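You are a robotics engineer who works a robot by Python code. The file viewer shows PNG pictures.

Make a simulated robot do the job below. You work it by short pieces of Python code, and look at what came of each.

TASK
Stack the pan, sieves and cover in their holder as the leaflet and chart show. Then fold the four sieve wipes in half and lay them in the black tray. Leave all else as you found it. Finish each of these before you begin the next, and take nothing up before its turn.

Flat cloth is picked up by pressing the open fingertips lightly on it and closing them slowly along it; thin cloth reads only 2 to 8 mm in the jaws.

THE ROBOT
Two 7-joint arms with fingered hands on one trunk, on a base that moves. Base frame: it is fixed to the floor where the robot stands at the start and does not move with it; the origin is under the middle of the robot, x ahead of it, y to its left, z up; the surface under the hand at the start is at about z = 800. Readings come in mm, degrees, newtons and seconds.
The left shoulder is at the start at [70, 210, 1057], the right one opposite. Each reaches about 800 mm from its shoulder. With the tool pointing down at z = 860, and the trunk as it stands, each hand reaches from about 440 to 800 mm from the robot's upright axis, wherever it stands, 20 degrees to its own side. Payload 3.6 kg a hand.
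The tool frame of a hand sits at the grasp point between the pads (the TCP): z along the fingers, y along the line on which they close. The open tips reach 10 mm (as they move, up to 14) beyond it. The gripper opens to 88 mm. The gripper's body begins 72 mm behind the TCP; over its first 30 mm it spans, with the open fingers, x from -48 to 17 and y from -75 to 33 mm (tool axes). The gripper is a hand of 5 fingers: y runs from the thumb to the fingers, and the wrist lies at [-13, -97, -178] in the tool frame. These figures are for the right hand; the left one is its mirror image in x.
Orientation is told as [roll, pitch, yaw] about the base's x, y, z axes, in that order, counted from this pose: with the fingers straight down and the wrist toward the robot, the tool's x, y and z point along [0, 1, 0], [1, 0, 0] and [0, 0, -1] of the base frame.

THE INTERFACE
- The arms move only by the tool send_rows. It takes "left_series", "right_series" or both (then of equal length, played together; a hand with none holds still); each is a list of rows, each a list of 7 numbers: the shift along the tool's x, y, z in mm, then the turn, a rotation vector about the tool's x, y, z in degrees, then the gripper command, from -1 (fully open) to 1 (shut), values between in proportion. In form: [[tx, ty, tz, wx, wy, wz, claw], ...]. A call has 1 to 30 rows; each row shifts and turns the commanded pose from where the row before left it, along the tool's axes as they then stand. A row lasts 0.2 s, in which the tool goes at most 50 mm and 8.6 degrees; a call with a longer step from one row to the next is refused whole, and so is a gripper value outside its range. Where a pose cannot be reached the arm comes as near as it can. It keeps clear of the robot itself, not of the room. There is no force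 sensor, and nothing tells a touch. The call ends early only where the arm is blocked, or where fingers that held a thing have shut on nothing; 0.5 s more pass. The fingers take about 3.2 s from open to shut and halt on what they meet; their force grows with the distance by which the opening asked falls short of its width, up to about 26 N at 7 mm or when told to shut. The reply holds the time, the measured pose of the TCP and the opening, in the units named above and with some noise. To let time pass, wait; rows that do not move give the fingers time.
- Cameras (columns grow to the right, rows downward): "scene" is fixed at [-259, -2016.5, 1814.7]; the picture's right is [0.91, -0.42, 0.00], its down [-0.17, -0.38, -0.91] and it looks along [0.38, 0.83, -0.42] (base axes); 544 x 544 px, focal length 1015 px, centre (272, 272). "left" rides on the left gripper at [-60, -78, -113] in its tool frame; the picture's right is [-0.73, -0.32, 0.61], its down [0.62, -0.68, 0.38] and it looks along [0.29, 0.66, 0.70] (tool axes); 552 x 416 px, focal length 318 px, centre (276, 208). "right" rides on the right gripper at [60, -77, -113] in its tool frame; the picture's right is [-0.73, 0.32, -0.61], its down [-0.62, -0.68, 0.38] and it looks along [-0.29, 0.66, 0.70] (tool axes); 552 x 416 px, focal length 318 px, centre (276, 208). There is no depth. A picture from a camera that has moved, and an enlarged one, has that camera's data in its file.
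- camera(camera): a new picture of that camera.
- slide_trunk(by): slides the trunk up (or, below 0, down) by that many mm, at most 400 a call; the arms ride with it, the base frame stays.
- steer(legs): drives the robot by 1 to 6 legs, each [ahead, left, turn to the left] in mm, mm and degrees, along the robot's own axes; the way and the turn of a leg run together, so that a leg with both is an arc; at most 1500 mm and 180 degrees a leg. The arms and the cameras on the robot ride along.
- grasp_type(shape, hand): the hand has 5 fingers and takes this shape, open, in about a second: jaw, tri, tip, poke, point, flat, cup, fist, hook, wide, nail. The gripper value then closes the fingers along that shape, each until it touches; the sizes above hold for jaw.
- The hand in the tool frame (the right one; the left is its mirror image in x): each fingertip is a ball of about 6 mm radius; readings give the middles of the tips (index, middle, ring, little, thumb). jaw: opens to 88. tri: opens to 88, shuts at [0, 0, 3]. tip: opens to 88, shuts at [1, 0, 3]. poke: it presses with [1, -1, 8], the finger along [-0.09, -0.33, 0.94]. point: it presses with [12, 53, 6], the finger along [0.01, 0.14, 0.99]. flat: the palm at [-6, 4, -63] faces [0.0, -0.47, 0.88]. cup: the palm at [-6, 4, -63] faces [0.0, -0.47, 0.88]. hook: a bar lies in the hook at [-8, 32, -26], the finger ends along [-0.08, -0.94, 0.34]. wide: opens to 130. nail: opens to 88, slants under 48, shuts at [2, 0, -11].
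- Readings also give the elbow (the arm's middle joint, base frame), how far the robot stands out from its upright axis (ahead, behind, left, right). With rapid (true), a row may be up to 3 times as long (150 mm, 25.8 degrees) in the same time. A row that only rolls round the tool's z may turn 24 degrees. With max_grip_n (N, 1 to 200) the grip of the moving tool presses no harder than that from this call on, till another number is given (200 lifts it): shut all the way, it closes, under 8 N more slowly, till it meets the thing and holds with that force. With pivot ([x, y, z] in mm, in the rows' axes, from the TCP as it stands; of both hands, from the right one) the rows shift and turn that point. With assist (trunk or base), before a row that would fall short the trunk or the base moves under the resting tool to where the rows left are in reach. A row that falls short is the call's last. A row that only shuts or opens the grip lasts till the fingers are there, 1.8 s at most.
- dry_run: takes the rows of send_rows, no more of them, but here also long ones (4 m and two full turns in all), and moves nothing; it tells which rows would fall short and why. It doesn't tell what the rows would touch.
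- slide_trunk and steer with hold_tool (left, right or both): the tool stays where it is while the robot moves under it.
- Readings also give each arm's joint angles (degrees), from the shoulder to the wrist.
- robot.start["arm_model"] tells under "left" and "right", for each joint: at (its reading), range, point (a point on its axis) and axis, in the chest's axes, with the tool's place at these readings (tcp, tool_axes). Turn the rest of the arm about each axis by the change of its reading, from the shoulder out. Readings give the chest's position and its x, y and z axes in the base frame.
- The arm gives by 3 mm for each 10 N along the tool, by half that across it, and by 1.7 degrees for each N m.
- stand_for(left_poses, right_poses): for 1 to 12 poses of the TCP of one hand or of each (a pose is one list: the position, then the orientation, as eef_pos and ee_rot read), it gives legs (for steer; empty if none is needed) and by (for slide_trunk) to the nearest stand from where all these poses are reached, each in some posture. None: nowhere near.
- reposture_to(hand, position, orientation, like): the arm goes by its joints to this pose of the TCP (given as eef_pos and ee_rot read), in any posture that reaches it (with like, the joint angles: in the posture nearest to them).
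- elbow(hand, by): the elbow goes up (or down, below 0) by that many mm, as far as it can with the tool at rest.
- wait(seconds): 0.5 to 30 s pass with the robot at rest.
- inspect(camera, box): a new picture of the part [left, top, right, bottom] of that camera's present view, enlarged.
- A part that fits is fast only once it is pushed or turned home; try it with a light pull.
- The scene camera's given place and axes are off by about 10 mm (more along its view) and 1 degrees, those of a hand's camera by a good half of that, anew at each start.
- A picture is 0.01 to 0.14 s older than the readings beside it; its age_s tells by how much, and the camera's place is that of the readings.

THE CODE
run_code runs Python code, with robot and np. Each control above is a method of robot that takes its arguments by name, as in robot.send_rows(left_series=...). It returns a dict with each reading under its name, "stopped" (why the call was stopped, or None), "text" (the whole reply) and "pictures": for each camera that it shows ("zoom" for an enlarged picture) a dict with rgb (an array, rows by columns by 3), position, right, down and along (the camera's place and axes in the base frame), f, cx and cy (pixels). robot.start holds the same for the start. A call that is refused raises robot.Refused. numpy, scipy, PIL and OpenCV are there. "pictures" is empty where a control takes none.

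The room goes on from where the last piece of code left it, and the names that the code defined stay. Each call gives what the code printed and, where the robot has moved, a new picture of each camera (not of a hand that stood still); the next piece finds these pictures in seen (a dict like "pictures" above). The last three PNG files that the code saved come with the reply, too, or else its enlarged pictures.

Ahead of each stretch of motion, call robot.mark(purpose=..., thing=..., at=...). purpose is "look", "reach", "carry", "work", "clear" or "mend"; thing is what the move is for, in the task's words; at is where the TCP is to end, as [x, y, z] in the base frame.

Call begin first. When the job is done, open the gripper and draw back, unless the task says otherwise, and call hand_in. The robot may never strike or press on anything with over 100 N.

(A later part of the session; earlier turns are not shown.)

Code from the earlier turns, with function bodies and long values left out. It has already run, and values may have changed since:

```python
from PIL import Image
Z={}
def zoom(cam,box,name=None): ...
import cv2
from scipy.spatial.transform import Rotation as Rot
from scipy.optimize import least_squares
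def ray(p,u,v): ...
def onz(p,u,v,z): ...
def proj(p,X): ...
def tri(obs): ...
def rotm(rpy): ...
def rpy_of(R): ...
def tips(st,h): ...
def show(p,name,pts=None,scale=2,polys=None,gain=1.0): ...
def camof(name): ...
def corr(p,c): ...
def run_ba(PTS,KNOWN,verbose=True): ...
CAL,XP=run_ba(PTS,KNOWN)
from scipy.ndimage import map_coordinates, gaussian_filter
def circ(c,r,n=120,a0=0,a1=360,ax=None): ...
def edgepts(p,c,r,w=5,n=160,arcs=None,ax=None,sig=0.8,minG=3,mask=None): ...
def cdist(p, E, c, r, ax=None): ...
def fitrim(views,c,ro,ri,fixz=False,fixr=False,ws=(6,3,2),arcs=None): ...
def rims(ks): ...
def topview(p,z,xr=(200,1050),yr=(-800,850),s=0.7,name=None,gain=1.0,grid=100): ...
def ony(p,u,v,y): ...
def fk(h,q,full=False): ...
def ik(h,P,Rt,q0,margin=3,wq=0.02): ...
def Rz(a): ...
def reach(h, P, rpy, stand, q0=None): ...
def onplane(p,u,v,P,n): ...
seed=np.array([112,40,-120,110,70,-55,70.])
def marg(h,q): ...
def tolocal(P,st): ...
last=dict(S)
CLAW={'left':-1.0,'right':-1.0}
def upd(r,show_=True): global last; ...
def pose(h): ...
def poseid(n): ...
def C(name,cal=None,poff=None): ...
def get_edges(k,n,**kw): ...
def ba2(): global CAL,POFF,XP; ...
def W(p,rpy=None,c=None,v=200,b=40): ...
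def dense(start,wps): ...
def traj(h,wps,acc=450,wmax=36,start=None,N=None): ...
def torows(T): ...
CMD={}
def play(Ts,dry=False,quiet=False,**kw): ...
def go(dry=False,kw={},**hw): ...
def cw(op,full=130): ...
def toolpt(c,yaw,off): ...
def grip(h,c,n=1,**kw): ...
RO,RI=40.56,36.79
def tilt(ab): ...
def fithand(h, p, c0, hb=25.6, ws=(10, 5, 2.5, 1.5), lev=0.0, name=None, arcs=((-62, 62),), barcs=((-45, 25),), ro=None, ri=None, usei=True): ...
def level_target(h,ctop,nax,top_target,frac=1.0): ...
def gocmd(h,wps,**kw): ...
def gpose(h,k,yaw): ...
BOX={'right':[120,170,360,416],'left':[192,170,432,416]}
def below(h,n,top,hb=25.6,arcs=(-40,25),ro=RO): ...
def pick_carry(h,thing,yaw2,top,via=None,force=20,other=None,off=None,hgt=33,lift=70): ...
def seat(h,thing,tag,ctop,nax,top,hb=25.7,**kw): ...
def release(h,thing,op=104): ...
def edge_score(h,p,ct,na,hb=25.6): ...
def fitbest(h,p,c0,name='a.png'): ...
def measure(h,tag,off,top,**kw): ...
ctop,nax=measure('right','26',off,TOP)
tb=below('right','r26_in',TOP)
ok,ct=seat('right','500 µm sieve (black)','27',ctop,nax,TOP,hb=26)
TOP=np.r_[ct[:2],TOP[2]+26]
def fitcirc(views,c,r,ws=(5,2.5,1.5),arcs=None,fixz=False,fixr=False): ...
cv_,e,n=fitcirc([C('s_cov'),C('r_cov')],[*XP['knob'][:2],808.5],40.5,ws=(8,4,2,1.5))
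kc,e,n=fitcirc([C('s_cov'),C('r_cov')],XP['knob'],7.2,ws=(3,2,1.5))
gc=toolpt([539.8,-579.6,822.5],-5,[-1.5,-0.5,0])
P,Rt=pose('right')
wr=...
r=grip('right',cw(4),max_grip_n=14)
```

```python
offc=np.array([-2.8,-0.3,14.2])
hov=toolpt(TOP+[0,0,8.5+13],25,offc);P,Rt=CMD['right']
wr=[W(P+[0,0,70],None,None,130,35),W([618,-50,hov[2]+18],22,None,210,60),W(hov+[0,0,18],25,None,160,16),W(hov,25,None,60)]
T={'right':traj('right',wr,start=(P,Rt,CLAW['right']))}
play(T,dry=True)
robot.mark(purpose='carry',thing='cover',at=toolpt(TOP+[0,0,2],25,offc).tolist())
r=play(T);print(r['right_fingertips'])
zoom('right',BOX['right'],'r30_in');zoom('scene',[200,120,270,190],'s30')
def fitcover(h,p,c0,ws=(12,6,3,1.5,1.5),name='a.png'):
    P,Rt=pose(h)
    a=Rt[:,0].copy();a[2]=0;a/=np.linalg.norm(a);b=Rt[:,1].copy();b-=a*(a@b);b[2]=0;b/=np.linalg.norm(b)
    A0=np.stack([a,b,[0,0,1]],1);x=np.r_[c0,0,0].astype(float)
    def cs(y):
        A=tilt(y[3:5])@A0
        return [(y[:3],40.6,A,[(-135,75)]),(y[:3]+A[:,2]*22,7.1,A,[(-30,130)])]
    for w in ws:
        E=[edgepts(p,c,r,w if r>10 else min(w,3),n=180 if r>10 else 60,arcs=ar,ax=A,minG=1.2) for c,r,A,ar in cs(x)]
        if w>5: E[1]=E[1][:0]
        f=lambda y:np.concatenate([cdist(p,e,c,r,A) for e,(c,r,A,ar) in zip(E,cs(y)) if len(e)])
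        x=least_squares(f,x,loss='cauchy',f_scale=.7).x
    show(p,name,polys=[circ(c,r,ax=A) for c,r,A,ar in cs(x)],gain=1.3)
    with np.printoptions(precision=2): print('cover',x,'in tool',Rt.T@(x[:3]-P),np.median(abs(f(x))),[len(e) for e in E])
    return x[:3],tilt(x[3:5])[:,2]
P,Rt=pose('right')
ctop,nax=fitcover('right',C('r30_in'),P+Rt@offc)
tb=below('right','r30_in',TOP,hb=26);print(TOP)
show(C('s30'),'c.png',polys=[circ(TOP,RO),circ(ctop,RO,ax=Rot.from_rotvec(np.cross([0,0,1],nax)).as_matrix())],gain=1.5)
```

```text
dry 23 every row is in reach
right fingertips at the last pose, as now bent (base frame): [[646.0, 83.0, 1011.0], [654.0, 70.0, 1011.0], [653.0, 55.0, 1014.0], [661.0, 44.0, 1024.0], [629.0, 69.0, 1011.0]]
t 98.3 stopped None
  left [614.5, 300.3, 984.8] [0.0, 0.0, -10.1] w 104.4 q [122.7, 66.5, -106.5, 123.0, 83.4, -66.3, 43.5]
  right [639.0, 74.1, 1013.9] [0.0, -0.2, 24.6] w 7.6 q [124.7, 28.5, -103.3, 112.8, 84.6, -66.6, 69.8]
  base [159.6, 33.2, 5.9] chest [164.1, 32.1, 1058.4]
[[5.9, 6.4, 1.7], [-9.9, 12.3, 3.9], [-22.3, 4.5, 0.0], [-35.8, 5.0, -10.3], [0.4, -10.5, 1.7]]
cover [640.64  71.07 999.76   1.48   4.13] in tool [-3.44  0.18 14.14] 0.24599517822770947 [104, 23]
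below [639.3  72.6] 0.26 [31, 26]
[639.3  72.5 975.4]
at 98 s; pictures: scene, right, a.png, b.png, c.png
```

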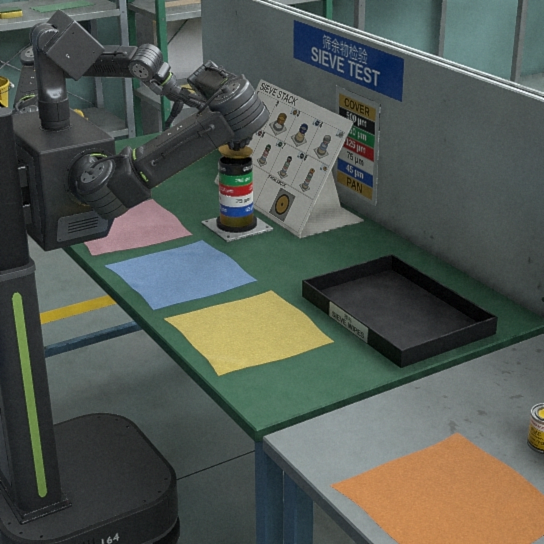

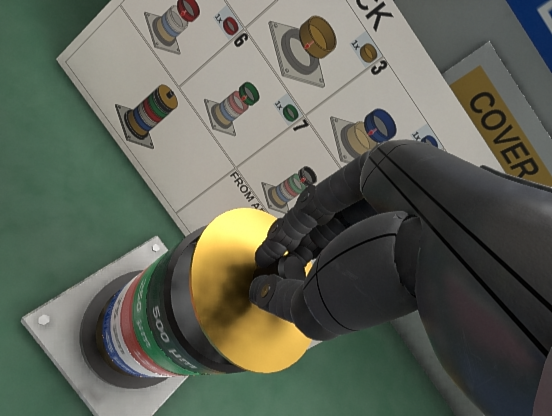

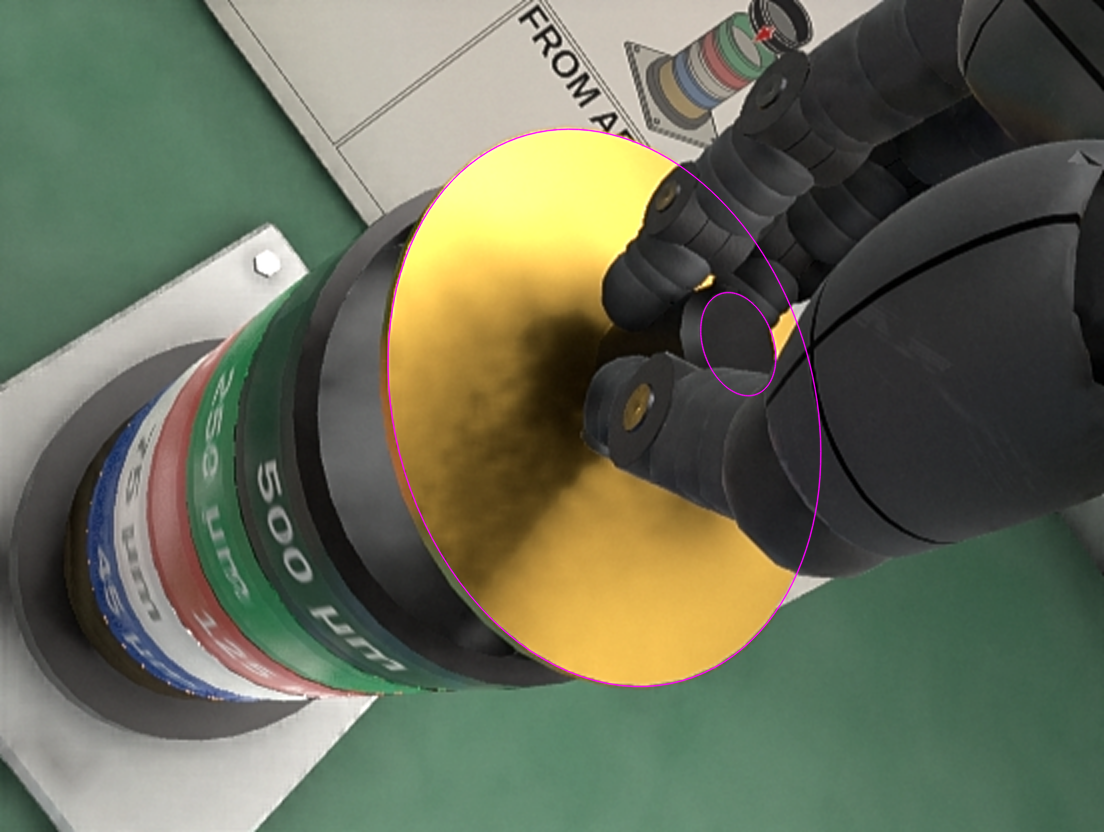

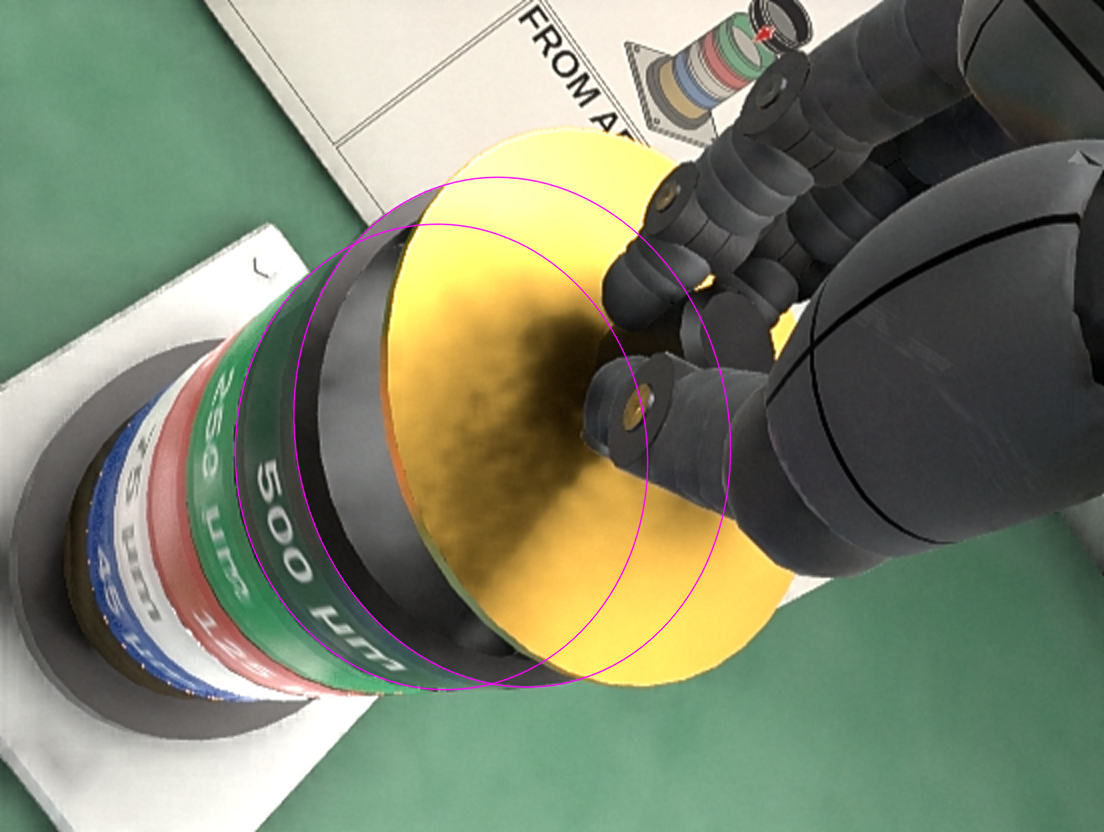

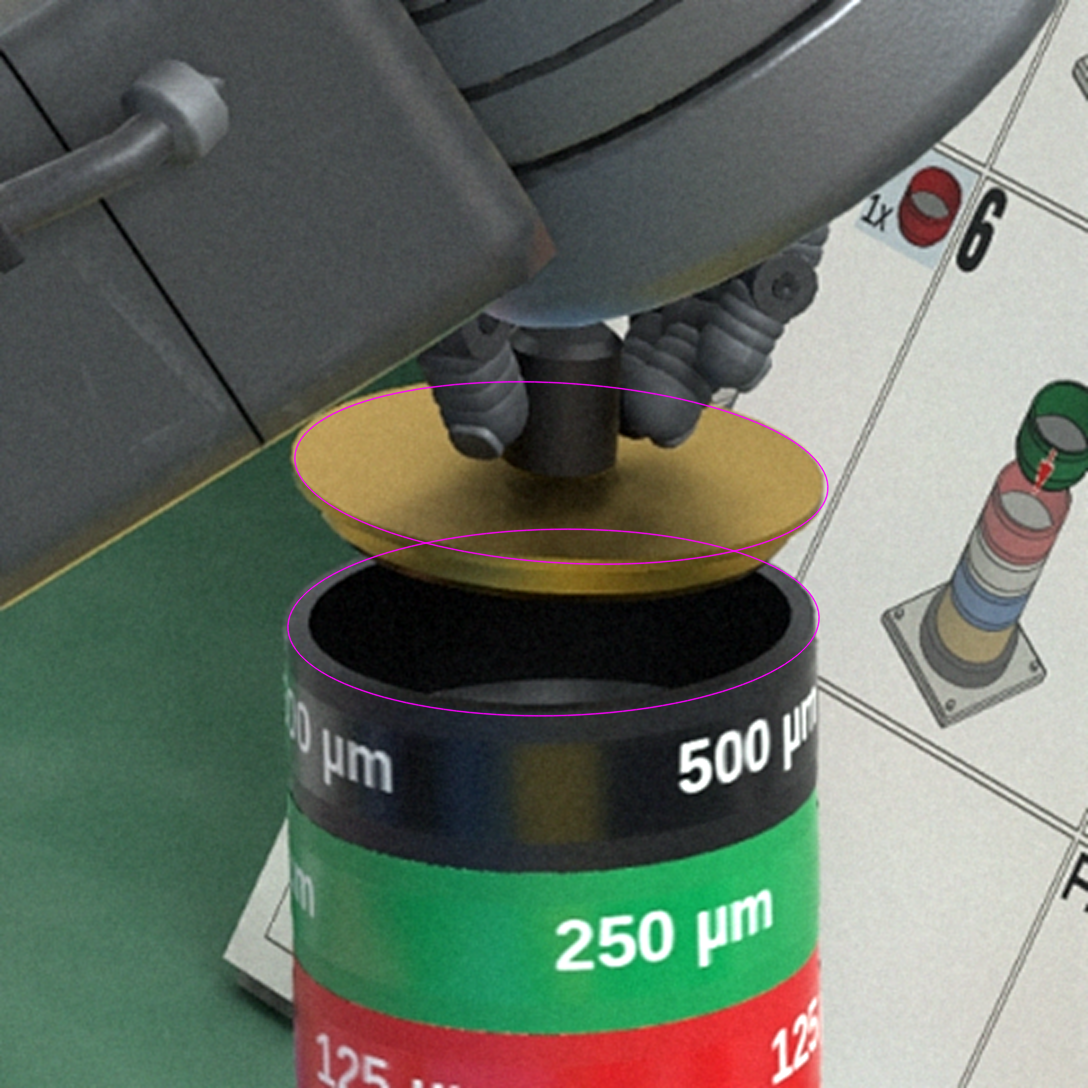

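```python
Pseat,R2=level_target('right',ctop,nax,TOP+[0,0,2]);print(Pseat,rpy_of(R2))
wr=[W(Pseat+[0,0,10],R2,None,30,2),W(Pseat+[0,0,-4],R2,None,16)]
go(dry=True,right=wr)
robot.mark(purpose='carry',thing='cover',at=Pseat.tolist())
r=go(right=wr);print(r['right_fingertips'])
zoom('right',BOX['right'],'r31_in');zoom('scene',[200,120,270,190],'s31')
ct,na=fitcover('right',C('r31_in'),TOP+[0,0,2],ws=(4,3,1.5,1.5))
show(C('s31'),'c.png',gain=1.5)
```

```text
[636.7  75.9 991.3] [-3.1 -3.3 24.7]
dry 7 every row is in reach
right fingertips at the last pose, as now bent (base frame): [[640.0, 84.0, 985.0], [652.0, 72.0, 984.0], [650.0, 57.0, 988.0], [656.0, 46.0, 999.0], [628.0, 72.0, 984.0]]
t 100.1 stopped None
  left [614.1, 300.3, 985.0] [0.0, -0.1, -10.1] w 104.4 q [122.8, 66.5, -106.5, 122.9, 83.5, -66.3, 43.4]
  right [636.7, 76.1, 990.3] [-3.1, -3.5, 24.8] w 7.6 q [124.8, 27.0, -106.7, 117.0, 76.6, -65.6, 76.3]
  base [159.6, 33.2, 5.9] chest [163.3, 32.1, 1057.5]
[[5.3, 6.6, 1.2], [-9.0, 10.7, 2.9], [-22.3, 4.5, 0.0], [-35.8, 5.0, -10.3], [0.4, -10.5, 1.7]]
cover [639.25  71.7  977.35  -0.16  -0.18] in tool [-4.36 -0.33 13.21] 0.23122196489593816 [100, 22]
at 100 s; pictures: scene, right, a.png, c.png
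```

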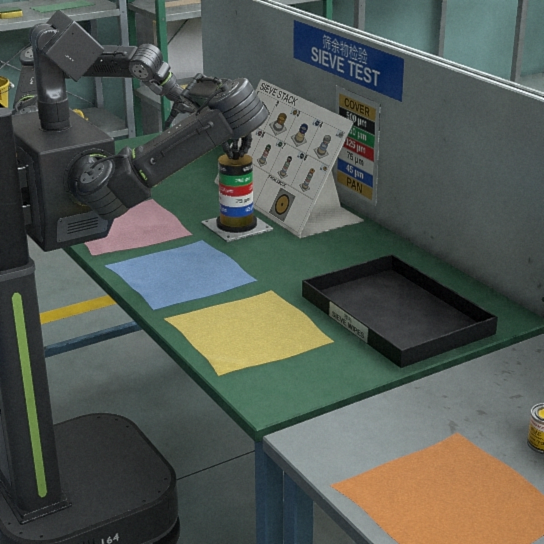

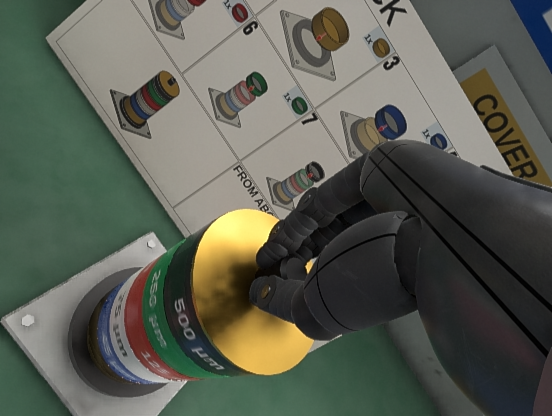

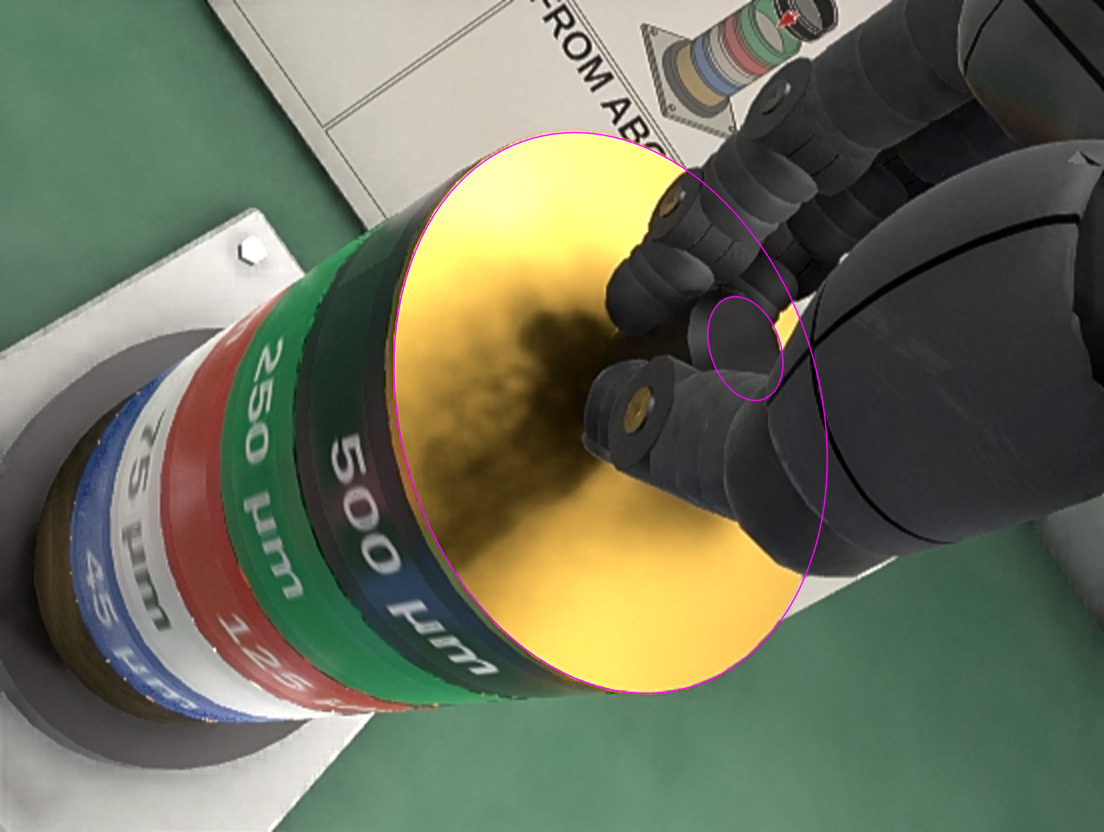

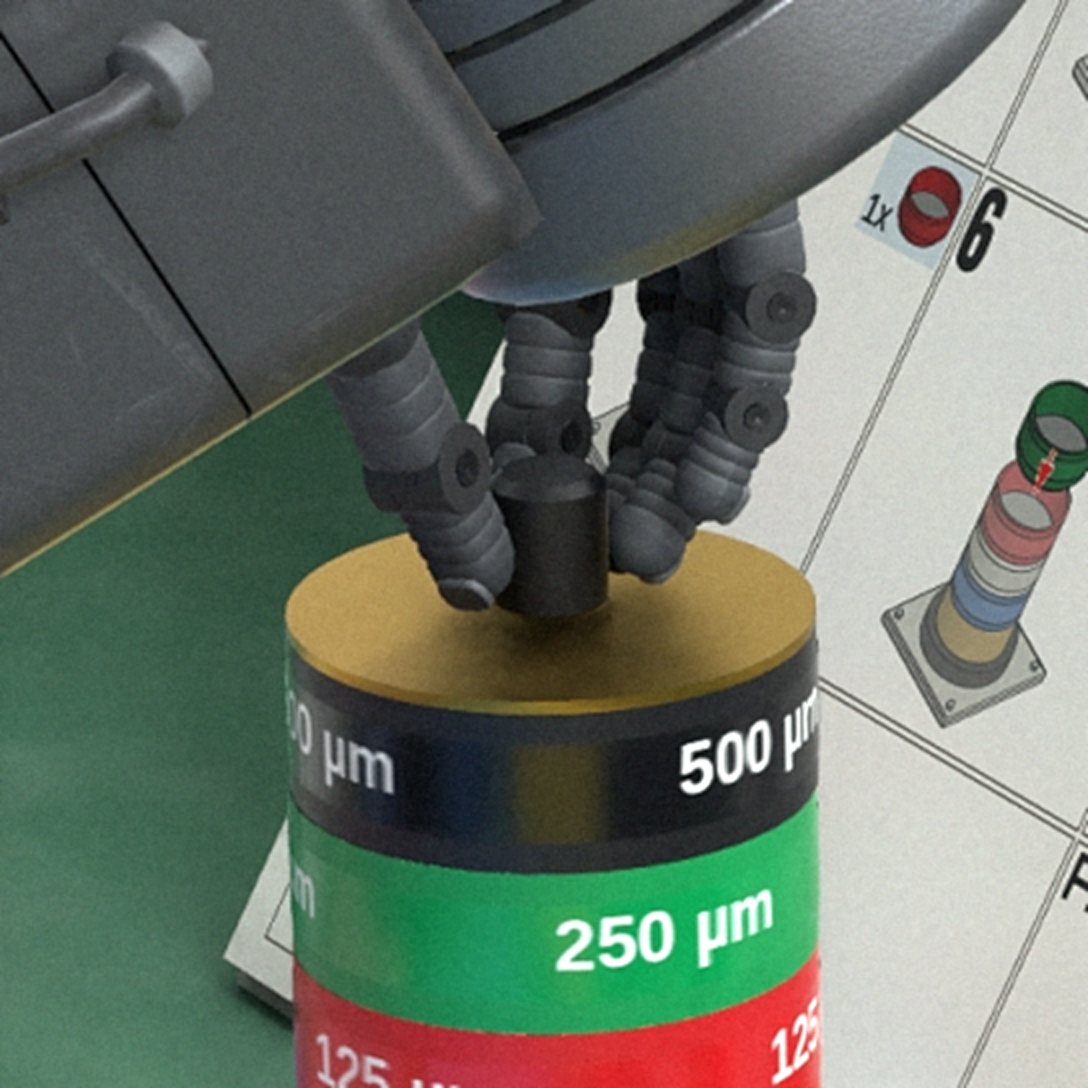

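```python
TH=5.9;RB=Rz(TH)
def toB(P): return np.asarray(P,float)@RB
def frB(P): return np.asarray(P,float)@RB.T
CORN={'yellow':[('s_w2',34,195),('s_w2',169,335),('s_w2',455,251),('s_w2',301,125)],
 'blue':[('s_w1',202,342),('s_w1',336,461),('s_hold',365,492),('s_hold',66,273)],
 'pink':[('s_w1',79,213),('s_w1',170,314),('s_w1',441,257),('s_w1',333,161)]}
WC={k:np.array([onz(C(n),u,v,801.5) for n,u,v in o]) for k,o in CORN.items()}
for k,c in WC.items(): print(k,toB(c)[:,:2].tolist(),toB(c).mean(0))
print('white',toB(onz(C('s_w1'),303,144,801.5)),toB(onz(C('s1_white'),351.5,146,801.5)))
for k in ('tray_pp','tray_mp','tray_mm'): print(k,toB(XP[k]))
print('tray far',toB(onz(C('s_tray'),514,241,839)))
print('edge',toB(onz(C('s_w2'),262,470,800)),toB(onz(C('s_w1'),52,237,800)))
print('leg L',toB(onz(C('s_base'),87,232,0)))
zoom('scene',[210,400,350,540],'s_leg');show(C('s_leg'),'a.png',gain=1.6)
for zc in (1057,1120,1180):
  for ub in (-60,-20,20):
    print('chest',zc,'ub',ub)
    for nm,u,z,pit in [('pinch',410,809,0),('lift',430,975,0),('far',775,930,0),('far15',775,930,-15),('end',655,820,0)]:
        q,e,a=reach('right',[u,-95,z],[0,pit,0],(ub,0,0,zc),seed);P,Rt,pts=fk('right',q,True)
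        print('   ',nm,q,round(e,1),round(a,1),'m',round(marg('right',q)),'elbow',pts[3]+[ub,0,zc])
```

```text
yellow [[287.0387219102275, -312.17504536447444], [277.9780849444978, -559.8917606083697], [530.18527119124, -572.9051593976102], [539.2314263762358, -324.54451038333565]] [ 408.6 -442.4  801.5]
blue [[281.5932792359925, -18.777508853328516], [286.67465085056756, -264.909907272475], [537.0618675477122, -266.6976879700889], [533.9419983799505, -16.332657335506315]] [ 409.8 -141.7  801.5]
pink [[292.3329514001112, 290.76132710897497], [279.9265289417841, 45.74409450962828], [528.9164608021475, 25.34106490975603], [543.9682954495454, 277.45448123691915]] [411.3 159.8 801.5]
white [537.9 332.1 801.5] [537.6 580.3 801.5]
tray_pp [ 818.9 -380.9  839. ]
tray_mp [ 581.6 -380.6  838.9]
tray_mm [ 580.6 -718.2  839. ]
tray far [ 819.2 -720.4  839. ]
edge [ 250.  -743.3  800. ] [253.1 255.9 800. ]
leg L [300.9 710.3   0. ]
chest 1057 ub -60
    pinch [ 103.3   36.6 -119.3  125.4   46.8  -69.5  102.2] 0.0 0.0 m 11 elbow [ 264.8 -371.8 1104.6]
    lift [ 126.5   37.6 -113.   119.7   77.8  -70.1   84.4] 0.0 0.0 m 11 elbow [ 222.1 -375.2 1203.4]
    far [  94.6   -3.5 -109.    11.2   97.5  -46.6   19.3] 48.6 8.8 m 9 elbow [ 311.4 -163.2 1073.3]
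    far15 [  92.5   -4.  -107.6   11.2   88.1  -36.2   25. ] 23.0 3.5 m 9 elbow [ 311.3 -160.3 1062.7]
    end [  94.4   13.5 -114.5   53.9   78.3  -47.    52.2] 0.0 0.0 m 33 elbow [ 311.7 -255.1 1069.4]
chest 1057 ub -20
    pinch [ 102.8   37.6 -119.3  133.5   44.3  -74.9  107.5] 0.0 0.0 m 6 elbow [ 302.2 -376.6 1101.7]
    lift [ 129.1   39.5 -112.2  128.1   78.2  -72.7   90. ] 0.0 0.0 m 8 elbow [ 250.8 -383.7 1209.5]
    far [  95.1   -3.9 -103.6   11.2   93.2  -52.6   18.7] 22.6 4.4 m 9 elbow [ 350.6 -160.4 1078.5]
    far15 [  96.5    3.6 -109.3   29.3   80.5  -41.1   38.2] 0.1 0.0 m 27 elbow [ 354.1 -201.1 1083.5]
    end [  98.9   19.6 -118.    71.1   71.4  -48.2   65.5] 0.0 0.0 m 29 elbow [ 343.3 -288.  1090.8]
chest 1057 ub 20
    pinch [ 106.    35.5 -123.5  141.    42.9  -78.   116.1] 0.6 0.1 m 3 elbow [ 345.2 -367.6 1115.5]
    lift [ 131.7   40.8 -110.9  135.8   79.7  -75.    95.8] 0.0 0.0 m 6 elbow [ 280.4 -388.9 1216.8]
    far [  97.2    1.  -102.6   22.8   89.4  -57.8   25.3] 0.1 0.0 m 21 elbow [ 392.7 -186.4 1090.4]
    far15 [ 103.7   14.4 -115.7   56.7   69.7  -43.2   60.1] 0.0 0.0 m 31 elbow [ 385.1 -260.2 1117.7]
    end [ 101.8   24.3 -119.3   84.6   65.   -51.    75.5] 0.0 0.0 m 28 elbow [ 373.9 -312.5 1103.5]
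chest 1120 ub -60
    pinch [  93.1   35.1 -120.8  121.    36.3  -68.5  105.1] 0.0 0.0 m 12 elbow [ 273.  -365.3 1120.6]
    lift [ 119.    37.2 -116.2  122.5   66.7  -68.1   91.3] 0.0 0.0 m 13 elbow [ 240.8 -373.9 1235.9]
    far [  89.2   -3.6 -110.6   11.2   96.6  -41.6   20.9] 49.5 8.4 m 9 elbow [ 311.5 -163.2 1106.8]
    far15 [  86.9   -4.1 -110.    11.2   86.   -30.7   28.8] 25.3 3.5 m 9 elbow [ 310.3 -160.5 1094.7]
    end [  87.6   10.8 -116.3   48.2   75.6  -41.4   53.5] 0.0 0.0 m 31 elbow [ 312.7 -241.2 1095.3]
chest 1120 ub -20
    pinch [  91.9   36.2 -121.4  128.8   32.9  -74.4  109.7] 0.0 0.0 m 7 elbow [ 309.7 -370.7 1114.8]
    lift [ 120.5   38.9 -115.5  131.    65.9  -71.6   97.2] 0.0 0.0 m 9 elbow [ 273.4 -381.3 1239.8]
    far [  89.4   -3.9 -104.9   11.2   92.1  -47.2   20.1] 22.3 4.1 m 9 elbow [ 351.2 -160.3 1110.6]
    far15 [  90.7    2.6 -112.1   27.7   77.8  -35.5   42.1] 0.1 0.0 m 26 elbow [ 355.  -196.4 1113.9]
    end [  92.2   17.3 -120.1   66.8   66.   -43.3   69.3] 0.0 0.0 m 27 elbow [ 347.9 -276.8 1118.1]
chest 1120 ub 20
    pinch [  95.5   33.3 -127.8  136.    30.7  -78.   119.2] 0.0 0.0 m 3 elbow [ 356.6 -358.8 1129.1]
    lift [ 121.9   39.6 -114.6  139.    65.9  -75.2  103.4] 0.0 0.0 m 5 elbow [ 308.2 -384.6 1244.6]
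    far [  92.     2.4 -105.1   26.    87.3  -51.8   29.4] 0.1 0.0 m 24 elbow [ 394.9 -194.1 1124.1]
    far15 [  98.1   13.5 -118.4   56.    62.8  -38.8   67.2] 0.0 0.0 m 29 elbow [ 390.3 -256.3 1150.2]
    end [  94.4   22.4 -120.7   80.8   57.8  -47.2   80. ] 0.0 0.0 m 26 elbow [ 380.6 -303.3 1129. ]
chest 1180 ub -60
    pinch [  83.8   33.1 -121.7  114.5   27.7  -66.3  107.2] 0.0 0.0 m 15 elbow [ 274.6 -356.3 1137. ]
    lift [ 110.2   36.4 -118.3  122.6   55.7  -67.3   96.7] 0.0 0.0 m 14 elbow [ 257.7 -370.9 1258.6]
    far [  84.    -3.5 -112.2   11.2   95.2  -36.4   23.1] 54.7 8.5 m 9 elbow [ 309.  -163.6 1138.6]
    far15 [  81.7   -4.1 -114.4   11.2   84.2  -25.1   34.2] 32.4 3.8 m 9 elbow [ 306.5 -161.2 1125.4]
    end [  79.4    6.1 -116.3   37.1   75.8  -36.1   50. ] 0.0 0.0 m 29 elbow [ 307.5 -216.3 1112. ]
chest 1180 ub -20
    pinch [  82.4   34.4 -122.8  122.    23.9  -72.3  111.3] 0.0 0.0 m 9 elbow [ 309.8 -362.7 1130.2]
    lift [ 110.6   38.  -117.9  131.1   53.8  -72.   102.3] 0.0 0.0 m 9 elbow [ 293.  -377.9 1258.9]
    far [  84.    -3.9 -106.9   11.2   91.3  -41.4   22.1] 26.2 4.4 m 9 elbow [ 348.8 -160.7 1140.9]
    far15 [  81.9   -4.  -109.7   12.6   80.8  -29.7   33.4] 1.0 0.1 m 11 elbow [ 347.  -160.9 1128.4]
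    end [  84.9   14.1 -121.5   59.4   62.3  -38.4   71.2] 0.0 0.0 m 26 elbow [ 348.3 -260.2 1139.3]
chest 1180 ub 20
    pinch [  82.    33.9 -126.   128.7   20.5  -78.   116.8] 0.0 0.0 m 3 elbow [ 350.  -361.2 1126.9]
    lift [ 110.6   38.5 -117.5  139.1   52.4  -76.9  108.2] 0.0 0.0 m 4 elbow [ 331.4 -380.3 1258.8]
    far [  85.    -1.5 -104.7   17.6   87.   -46.5   25.9] 0.2 0.0 m 16 elbow [ 391.4 -173.3 1147.2]
    far15 [  91.6   11.5 -120.1   51.9   56.8  -34.7   72.6] 0.0 0.0 m 27 elbow [ 393.1 -246.  1175.3]
    end [  86.8   19.8 -121.4   74.4   51.7  -43.4   83. ] 0.0 0.0 m 26 elbow [ 382.9 -290.2 1149.4]
at 100 s; pictures: a.png
```

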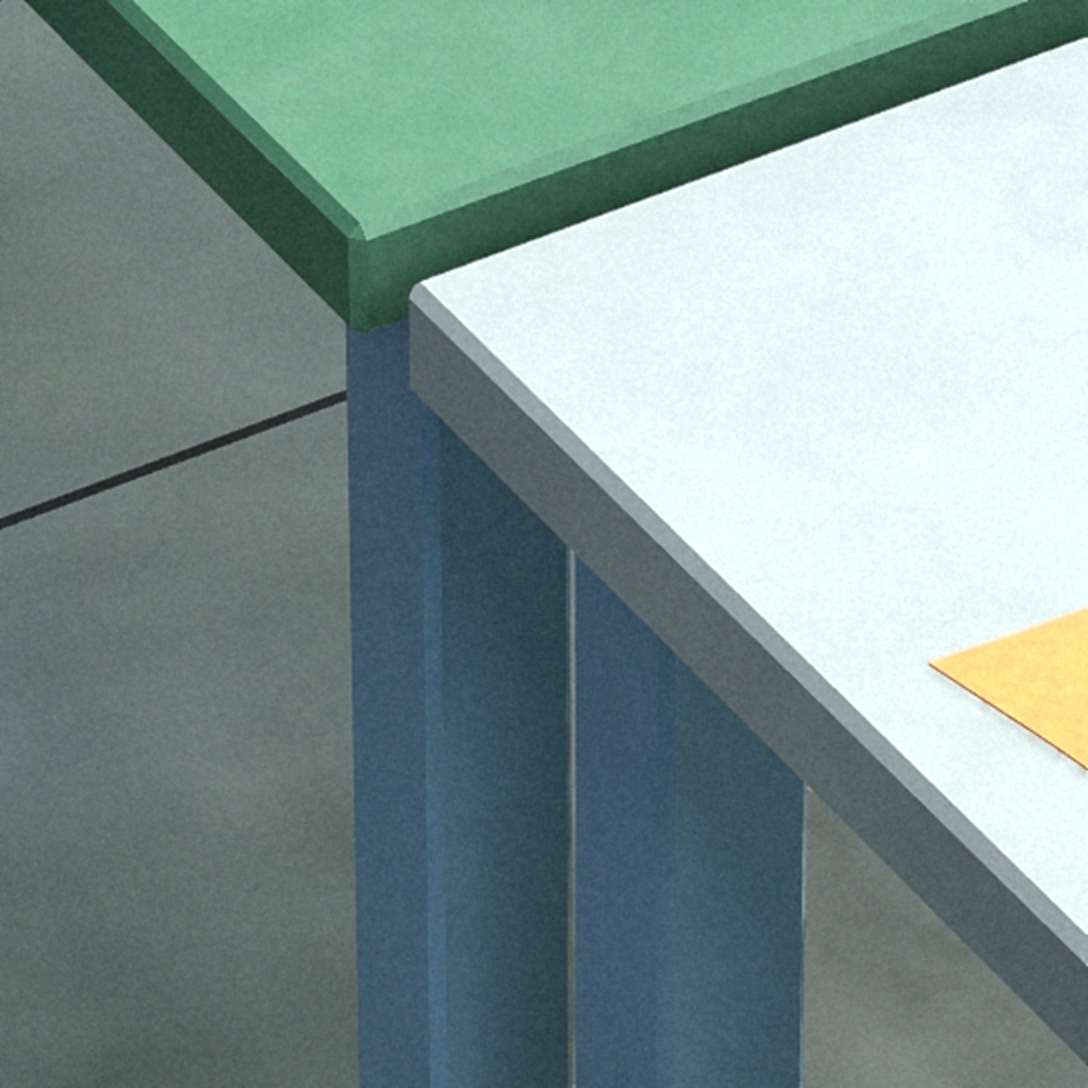

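```python
robot.mark(purpose='clear',thing='cover',at=(Pseat+[0,0,90]).tolist())
Pc,Rc=CMD['right']
T=[(Pc,Rc,CLAW['right']),(Pc+[0,0,3.5],Rc,CLAW['right'])]+[(Pc+[0,0,4],Rc,cw(o)) for o in (14,24,34,44,54,60)]
r=play({'right':T});print(r['right_fingertips'])
assert r['right_width']>45
r=upd(robot.slide_trunk(by=85))
zoom('scene',[205,140,295,240],'s32');show(C('s32'),'a.png',gain=1.4)
def base_leg(u,v,hd=TH):
    x,y,a=last['robot x, y, heading'];d=Rz((a+hd)/2).T@(frB([u,v,0])-[x,y,0])
    return [round(float(d[0]),1),round(float(d[1]),1),round(float(hd-a),2) if abs(hd-a)>.5 else 0]
print(base_leg(-70,456))
robot.mark(purpose='reach',thing='white sieve wipe',at=frB([412,456,809]).tolist())
r=upd(robot.steer(legs=[base_leg(-70,456)]))
```

```text
t 104.0 stopped None
  left [614.5, 300.4, 984.8] [0.0, 0.0, -10.1] w 104.4 q [122.8, 66.5, -106.5, 122.9, 83.5, -66.4, 43.4]
  right [637.2, 76.2, 990.6] [-3.2, -3.4, 24.8] w 58.6 q [124.8, 27.0, -106.6, 116.8, 76.9, -65.7, 76.0]
  base [159.6, 33.2, 5.9] chest [164.0, 32.2, 1057.4]
[[5.0, 36.0, 3.0], [-10.1, 35.1, 3.1], [-22.8, 35.4, 0.3], [-36.2, 38.0, -11.5], [-0.1, -36.1, 1.9]]
t 105.7 stopped None
  left [615.0, 300.2, 1069.5] [-0.1, 0.0, -10.0] w 104.4 q [123.0, 66.4, -106.8, 122.9, 83.5, -66.2, 43.5]
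  right [637.3, 76.2, 1075.3] [-3.2, -3.4, 24.8] w 58.8 q [124.9, 26.9, -106.8, 116.9, 76.9, -65.6, 76.2]
  base [159.6, 33.2, 5.9] chest [164.3, 32.4, 1142.6]
[-232.2, 439.4, 0]
t 108.8 stopped None
  left [338.3, 709.7, 1069.9] [0.1, 0.0, -10.1] w 104.4 q [123.0, 66.2, -106.8, 122.8, 83.5, -66.2, 43.6]
  right [360.3, 485.4, 1075.3] [-3.0, -3.4, 24.8] w 58.8 q [124.9, 27.1, -106.8, 117.0, 76.9, -65.6, 76.0]
  base [-119.2, 443.5, 6.1] chest [-112.8, 442.5, 1142.7]
at 109 s; pictures: scene, right, left, a.png
```

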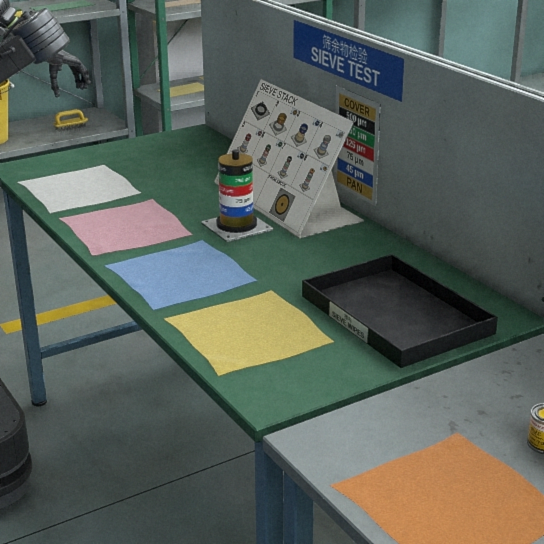

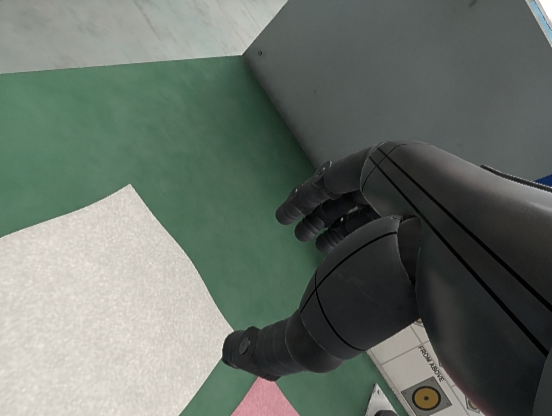

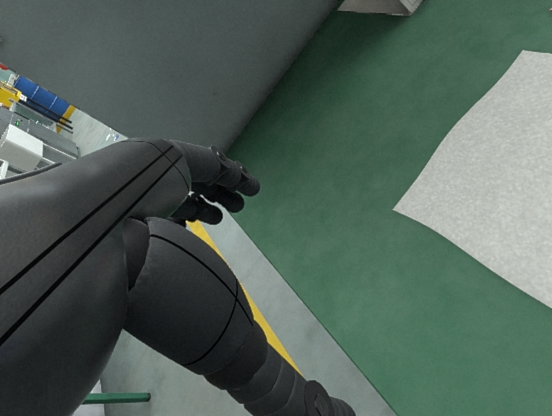

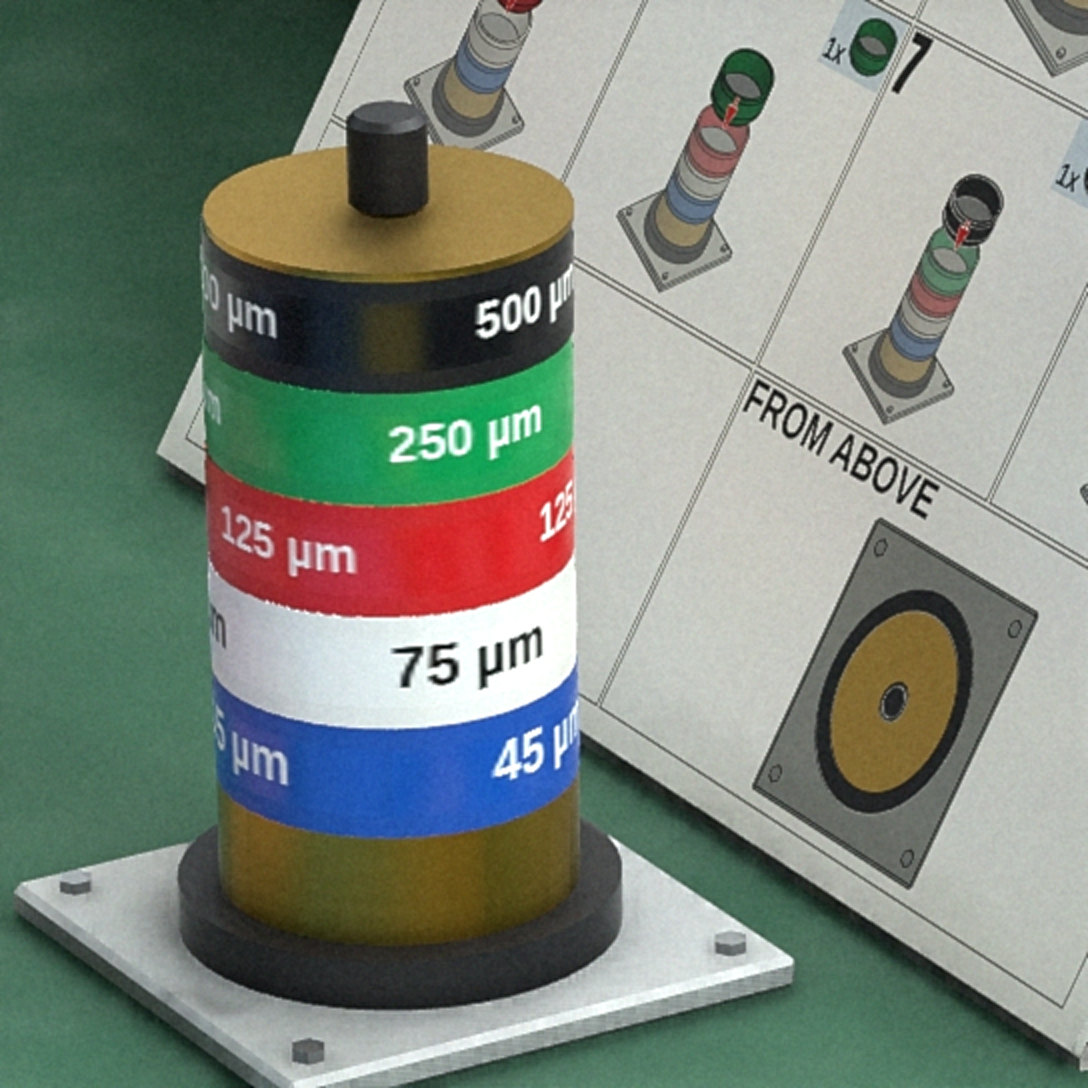

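```python
Z['r33']=seen['right'];Z['l33']=seen['left'];Z['s33']=seen['scene']
zoom('scene',[10,125,150,265],'s33_w');zoom('scene',[50,160,200,310],'s33_p');zoom('scene',[95,200,270,375],'s33_b');zoom('scene',[155,240,345,430],'s33_y')
def topB(p,z,ur,vr,s=3,name=None,gain=1.0,grid=50,pts=None):
    us=ur[1]-(np.arange(int((ur[1]-ur[0])*s))+.5)/s;vs=vr[1]-(np.arange(int((vr[1]-vr[0])*s))+.5)/s
    U,V=np.meshgrid(us,vs,indexing='ij');X=frB(np.stack([U,V,U*0+z],-1))
    q=proj(p,X).astype(np.float32)-.5
    q[((X-p['position'])@np.array(p['along']))<1]=-10
    im=cv2.remap(np.ascontiguousarray(p['rgb']),q[...,0],q[...,1],cv2.INTER_CUBIC)
    im=np.clip(im*float(gain),0,255).astype(np.uint8).copy()
    out=im.copy()
    if grid:
        im2=im.copy()
        gu=range(int(np.ceil(ur[0]/grid))*grid,int(ur[1]),grid);gv=range(int(np.ceil(vr[0]/grid))*grid,int(vr[1]),grid)
        for x in gu: r=int((ur[1]-x)*s);cv2.line(im2,(0,r),(im.shape[1],r),(255,0,255),1)
        for y in gv: c=int((vr[1]-y)*s);cv2.line(im2,(c,0),(c,im.shape[0]),(255,0,255),1)
        out=cv2.addWeighted(im,.7,im2,.3,0)
        for x in gu: cv2.putText(out,str(x),(2,int((ur[1]-x)*s)-2),0,.45,(255,0,255),1)
        for y in gv: cv2.putText(out,str(y),(int((vr[1]-y)*s)+2,12),0,.45,(255,0,255),1)
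    if pts is not None:
        for a in pts: cv2.circle(out,(int((vr[1]-a[1])*s),int((ur[1]-a[0])*s)),4,(255,0,0),-1)
    if name: Image.fromarray(out).save(name)
    return im,out
from scipy import ndimage as ndi
WIPE={};outs=[]
for k,n,vc in [('white','s33_w',456),('pink','s33_p',160),('blue','s33_b',-142),('yellow','s33_y',-442)]:
    ur=(255,565);vr=(vc-152,vc+152);s=2
    im,_=topB(C(n),801.3,ur,vr,s,grid=0)
    f=gaussian_filter(im.astype(float),(1,1,0));ctr=f[280:340,270:330].mean((0,1));bg=np.array([50,85,65.])
    m=np.linalg.norm(f-ctr,axis=2)<np.linalg.norm(f-bg,axis=2)
    lab,_=ndi.label(m);m=ndi.binary_fill_holes(lab==lab[310,304])
    ii,jj=np.nonzero(m);U=ur[1]-(ii+.5)/s;V=vr[1]-(jj+.5)/s
    cs=np.array([[U[i],V[i]] for i in (np.argmax(-U+V),np.argmax(-U-V),np.argmax(U-V),np.argmax(U+V))])
    ang=np.degrees(np.arctan2(*((cs[2]+cs[3]-cs[0]-cs[1])[::-1])));ang2=np.degrees(np.arctan2(*((cs[0]+cs[3]-cs[1]-cs[2])[::-1])))-90
    WIPE[k]=dict(c=np.array([U.mean(),V.mean()]),ang=(ang+ang2)/2,cs=cs);print(k,WIPE[k]['c'],cs.mean(0),round(ang,1),round(ang2,1),cs.tolist(),np.sqrt(m.sum())/s)
    outs.append(topB(C(n),801.3,ur,vr,s,pts=cs)[1])
Image.fromarray(np.vstack([np.hstack(outs[:2]),np.hstack(outs[2:])])).save('a.png')
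print('hand cams',toB(onz(C('r33'),130,184,801.3)),toB(onz(C('l33'),393,209,801.3)),toB(onz(C('l33'),523,51,801.3)))
```

```text
white [415.8 455.8] [412.2 459. ] -0.8 -0.2 [[287.25, 587.25], [285.75, 334.25], [537.75, 333.25], [538.25, 581.25]] 250.49950099750697
pink [415.2 156.1] [412.  160.5] -3.7 -3.1 [[292.75, 291.75], [280.75, 45.25], [529.75, 26.75], [544.75, 278.25]] 249.91348503032003
blue [ 414.1 -144.3] [ 410.2 -141.2] 0.1 0.9 [[282.25, -17.25], [286.75, -265.75], [537.75, -265.75], [534.25, -16.25]] 250.08398589273963
yellow [ 412.8 -444.7] [ 408.9 -441.9] -2.7 -2.1 [[287.75, -310.75], [278.25, -561.25], [530.25, -572.25], [539.25, -323.25]] 250.06899048062718
hand cams [538.7 581.8 801.3] [538.3 581.3 801.3] [536.7 333.4 801.3]
at 109 s; pictures: a.png
```

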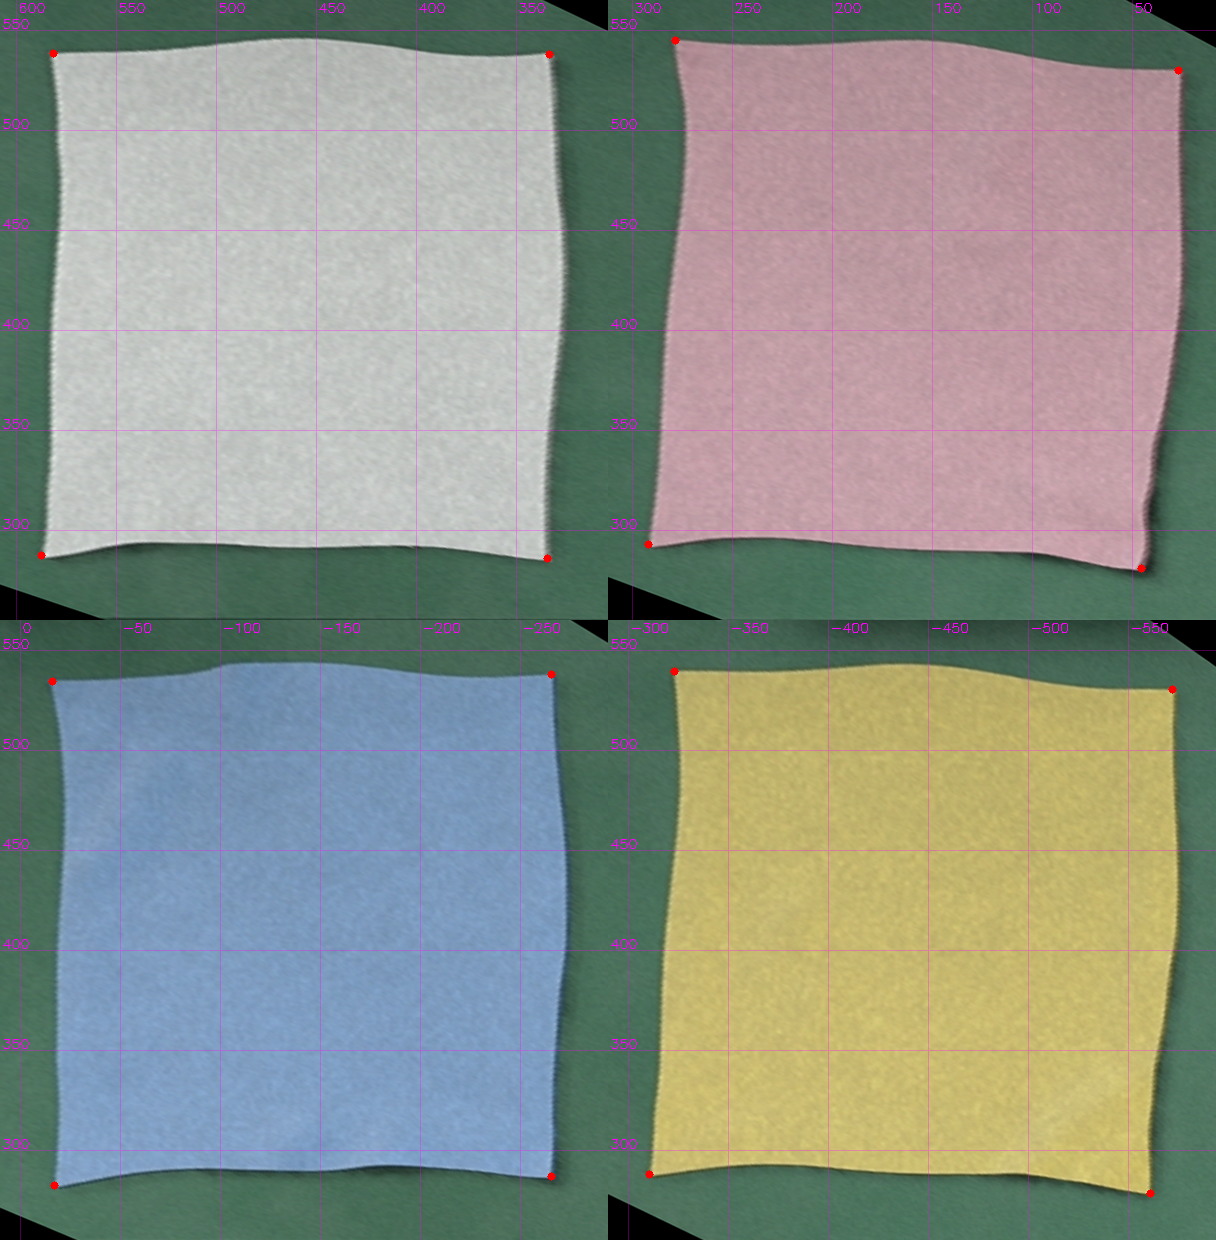

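```python
HALF=92
def pair(c,z,ang=0,half=None,pit=0):
    half=half or HALF;e=Rz(ang)@[0,1,0];c3=np.array([c[0],c[1],z],float)
    R=Rz(TH+ang)@rotm([0,pit,0])
    return {'left':(frB(c3+e*half),R),'right':(frB(c3-e*half),R)}
def WP(c,z,ang=0,cl=None,v=200,b=40,**kw):
    return {h:W(p,R,cl,v,b) for h,(p,R) in pair(c,z,ang,**kw).items()}
def go2(wps,dry=False,cmd=False,acc=450,**kw):
    st={h:((*CMD[h],CLAW[h]) if cmd else None) for h in('left','right')}
    n=max(len(traj(h,[w[h] for w in wps],start=st[h],acc=acc))-1 for h in st)
    return play({h:traj(h,[w[h] for w in wps],start=st[h],N=n,acc=acc) for h in st},dry=dry,**kw)
def mid(k): return (WIPE[k]['c']+WIPE[k]['cs'].mean(0))/2,WIPE[k]['ang']
c,a=mid('white');print(c,a)
OP=62
wps=[WP(c,870,a,cw(OP),230,40),WP(c,820,a,cw(OP),120,0),WP(c,808.5,a,cw(OP),25)]
r=go2(wps,dry=True)
```

```text
[414.  457.4] -0.5130148779120187
dry 12 every row is in reach
left fingertips at the last pose, as now bent (base frame): [[412.0, 591.0, 812.0], [412.0, 605.0, 810.0], [412.0, 619.0, 813.0], [405.0, 631.0, 829.0], [297.0, 585.0, 812.0]]
right fingertips at the last pose, as now bent (base frame): [[408.0, 416.0, 806.0], [409.0, 401.0, 806.0], [411.0, 388.0, 809.0], [414.0, 376.0, 820.0], [336.0, 404.0, 807.0]]
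at 109 s; pictures: scene
```

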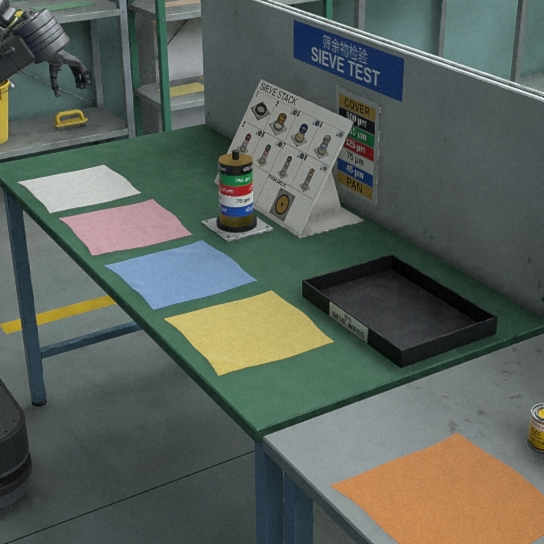

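```python
robot.mark(purpose='reach',thing='white sieve wipe',at=frB([*c,808.5]).tolist())
r=go2(wps)
for h in('left','right'): print(h,toB(r[h+'_eef_pos']),r[h+'_fingertips'])
zoom('scene',[0,110,150,260],'s34');show(C('s34'),'a.png',gain=1.3)
```

```text
t 111.5 stopped None
  left [354.6, 589.7, 810.2] [0.0, -0.1, 5.3] w 61.6 q [87.7, 35.5, -117.7, 116.6, 33.4, -67.2, 101.4]
  right [372.6, 406.5, 810.3] [-0.1, 0.0, 5.6] w 60.6 q [95.0, 29.7, -126.4, 116.2, 35.8, -64.4, 110.0]
  base [-119.2, 443.5, 6.1] chest [-113.4, 443.4, 1142.8]
left [413.3 550.1 810.2] [[-4.3, 37.2, 2.5], [9.5, 37.7, 3.6], [22.3, 38.4, 0.0], [36.7, 36.9, -11.6], [-0.5, -38.0, 2.2]]
right [412.4 366.  810.3] [[5.3, 37.3, 3.0], [-8.4, 36.6, 2.5], [-23.5, 36.7, -0.3], [-35.5, 38.3, -10.9], [-0.1, -36.1, 1.9]]
at 111 s; pictures: scene, right, left, a.png
```

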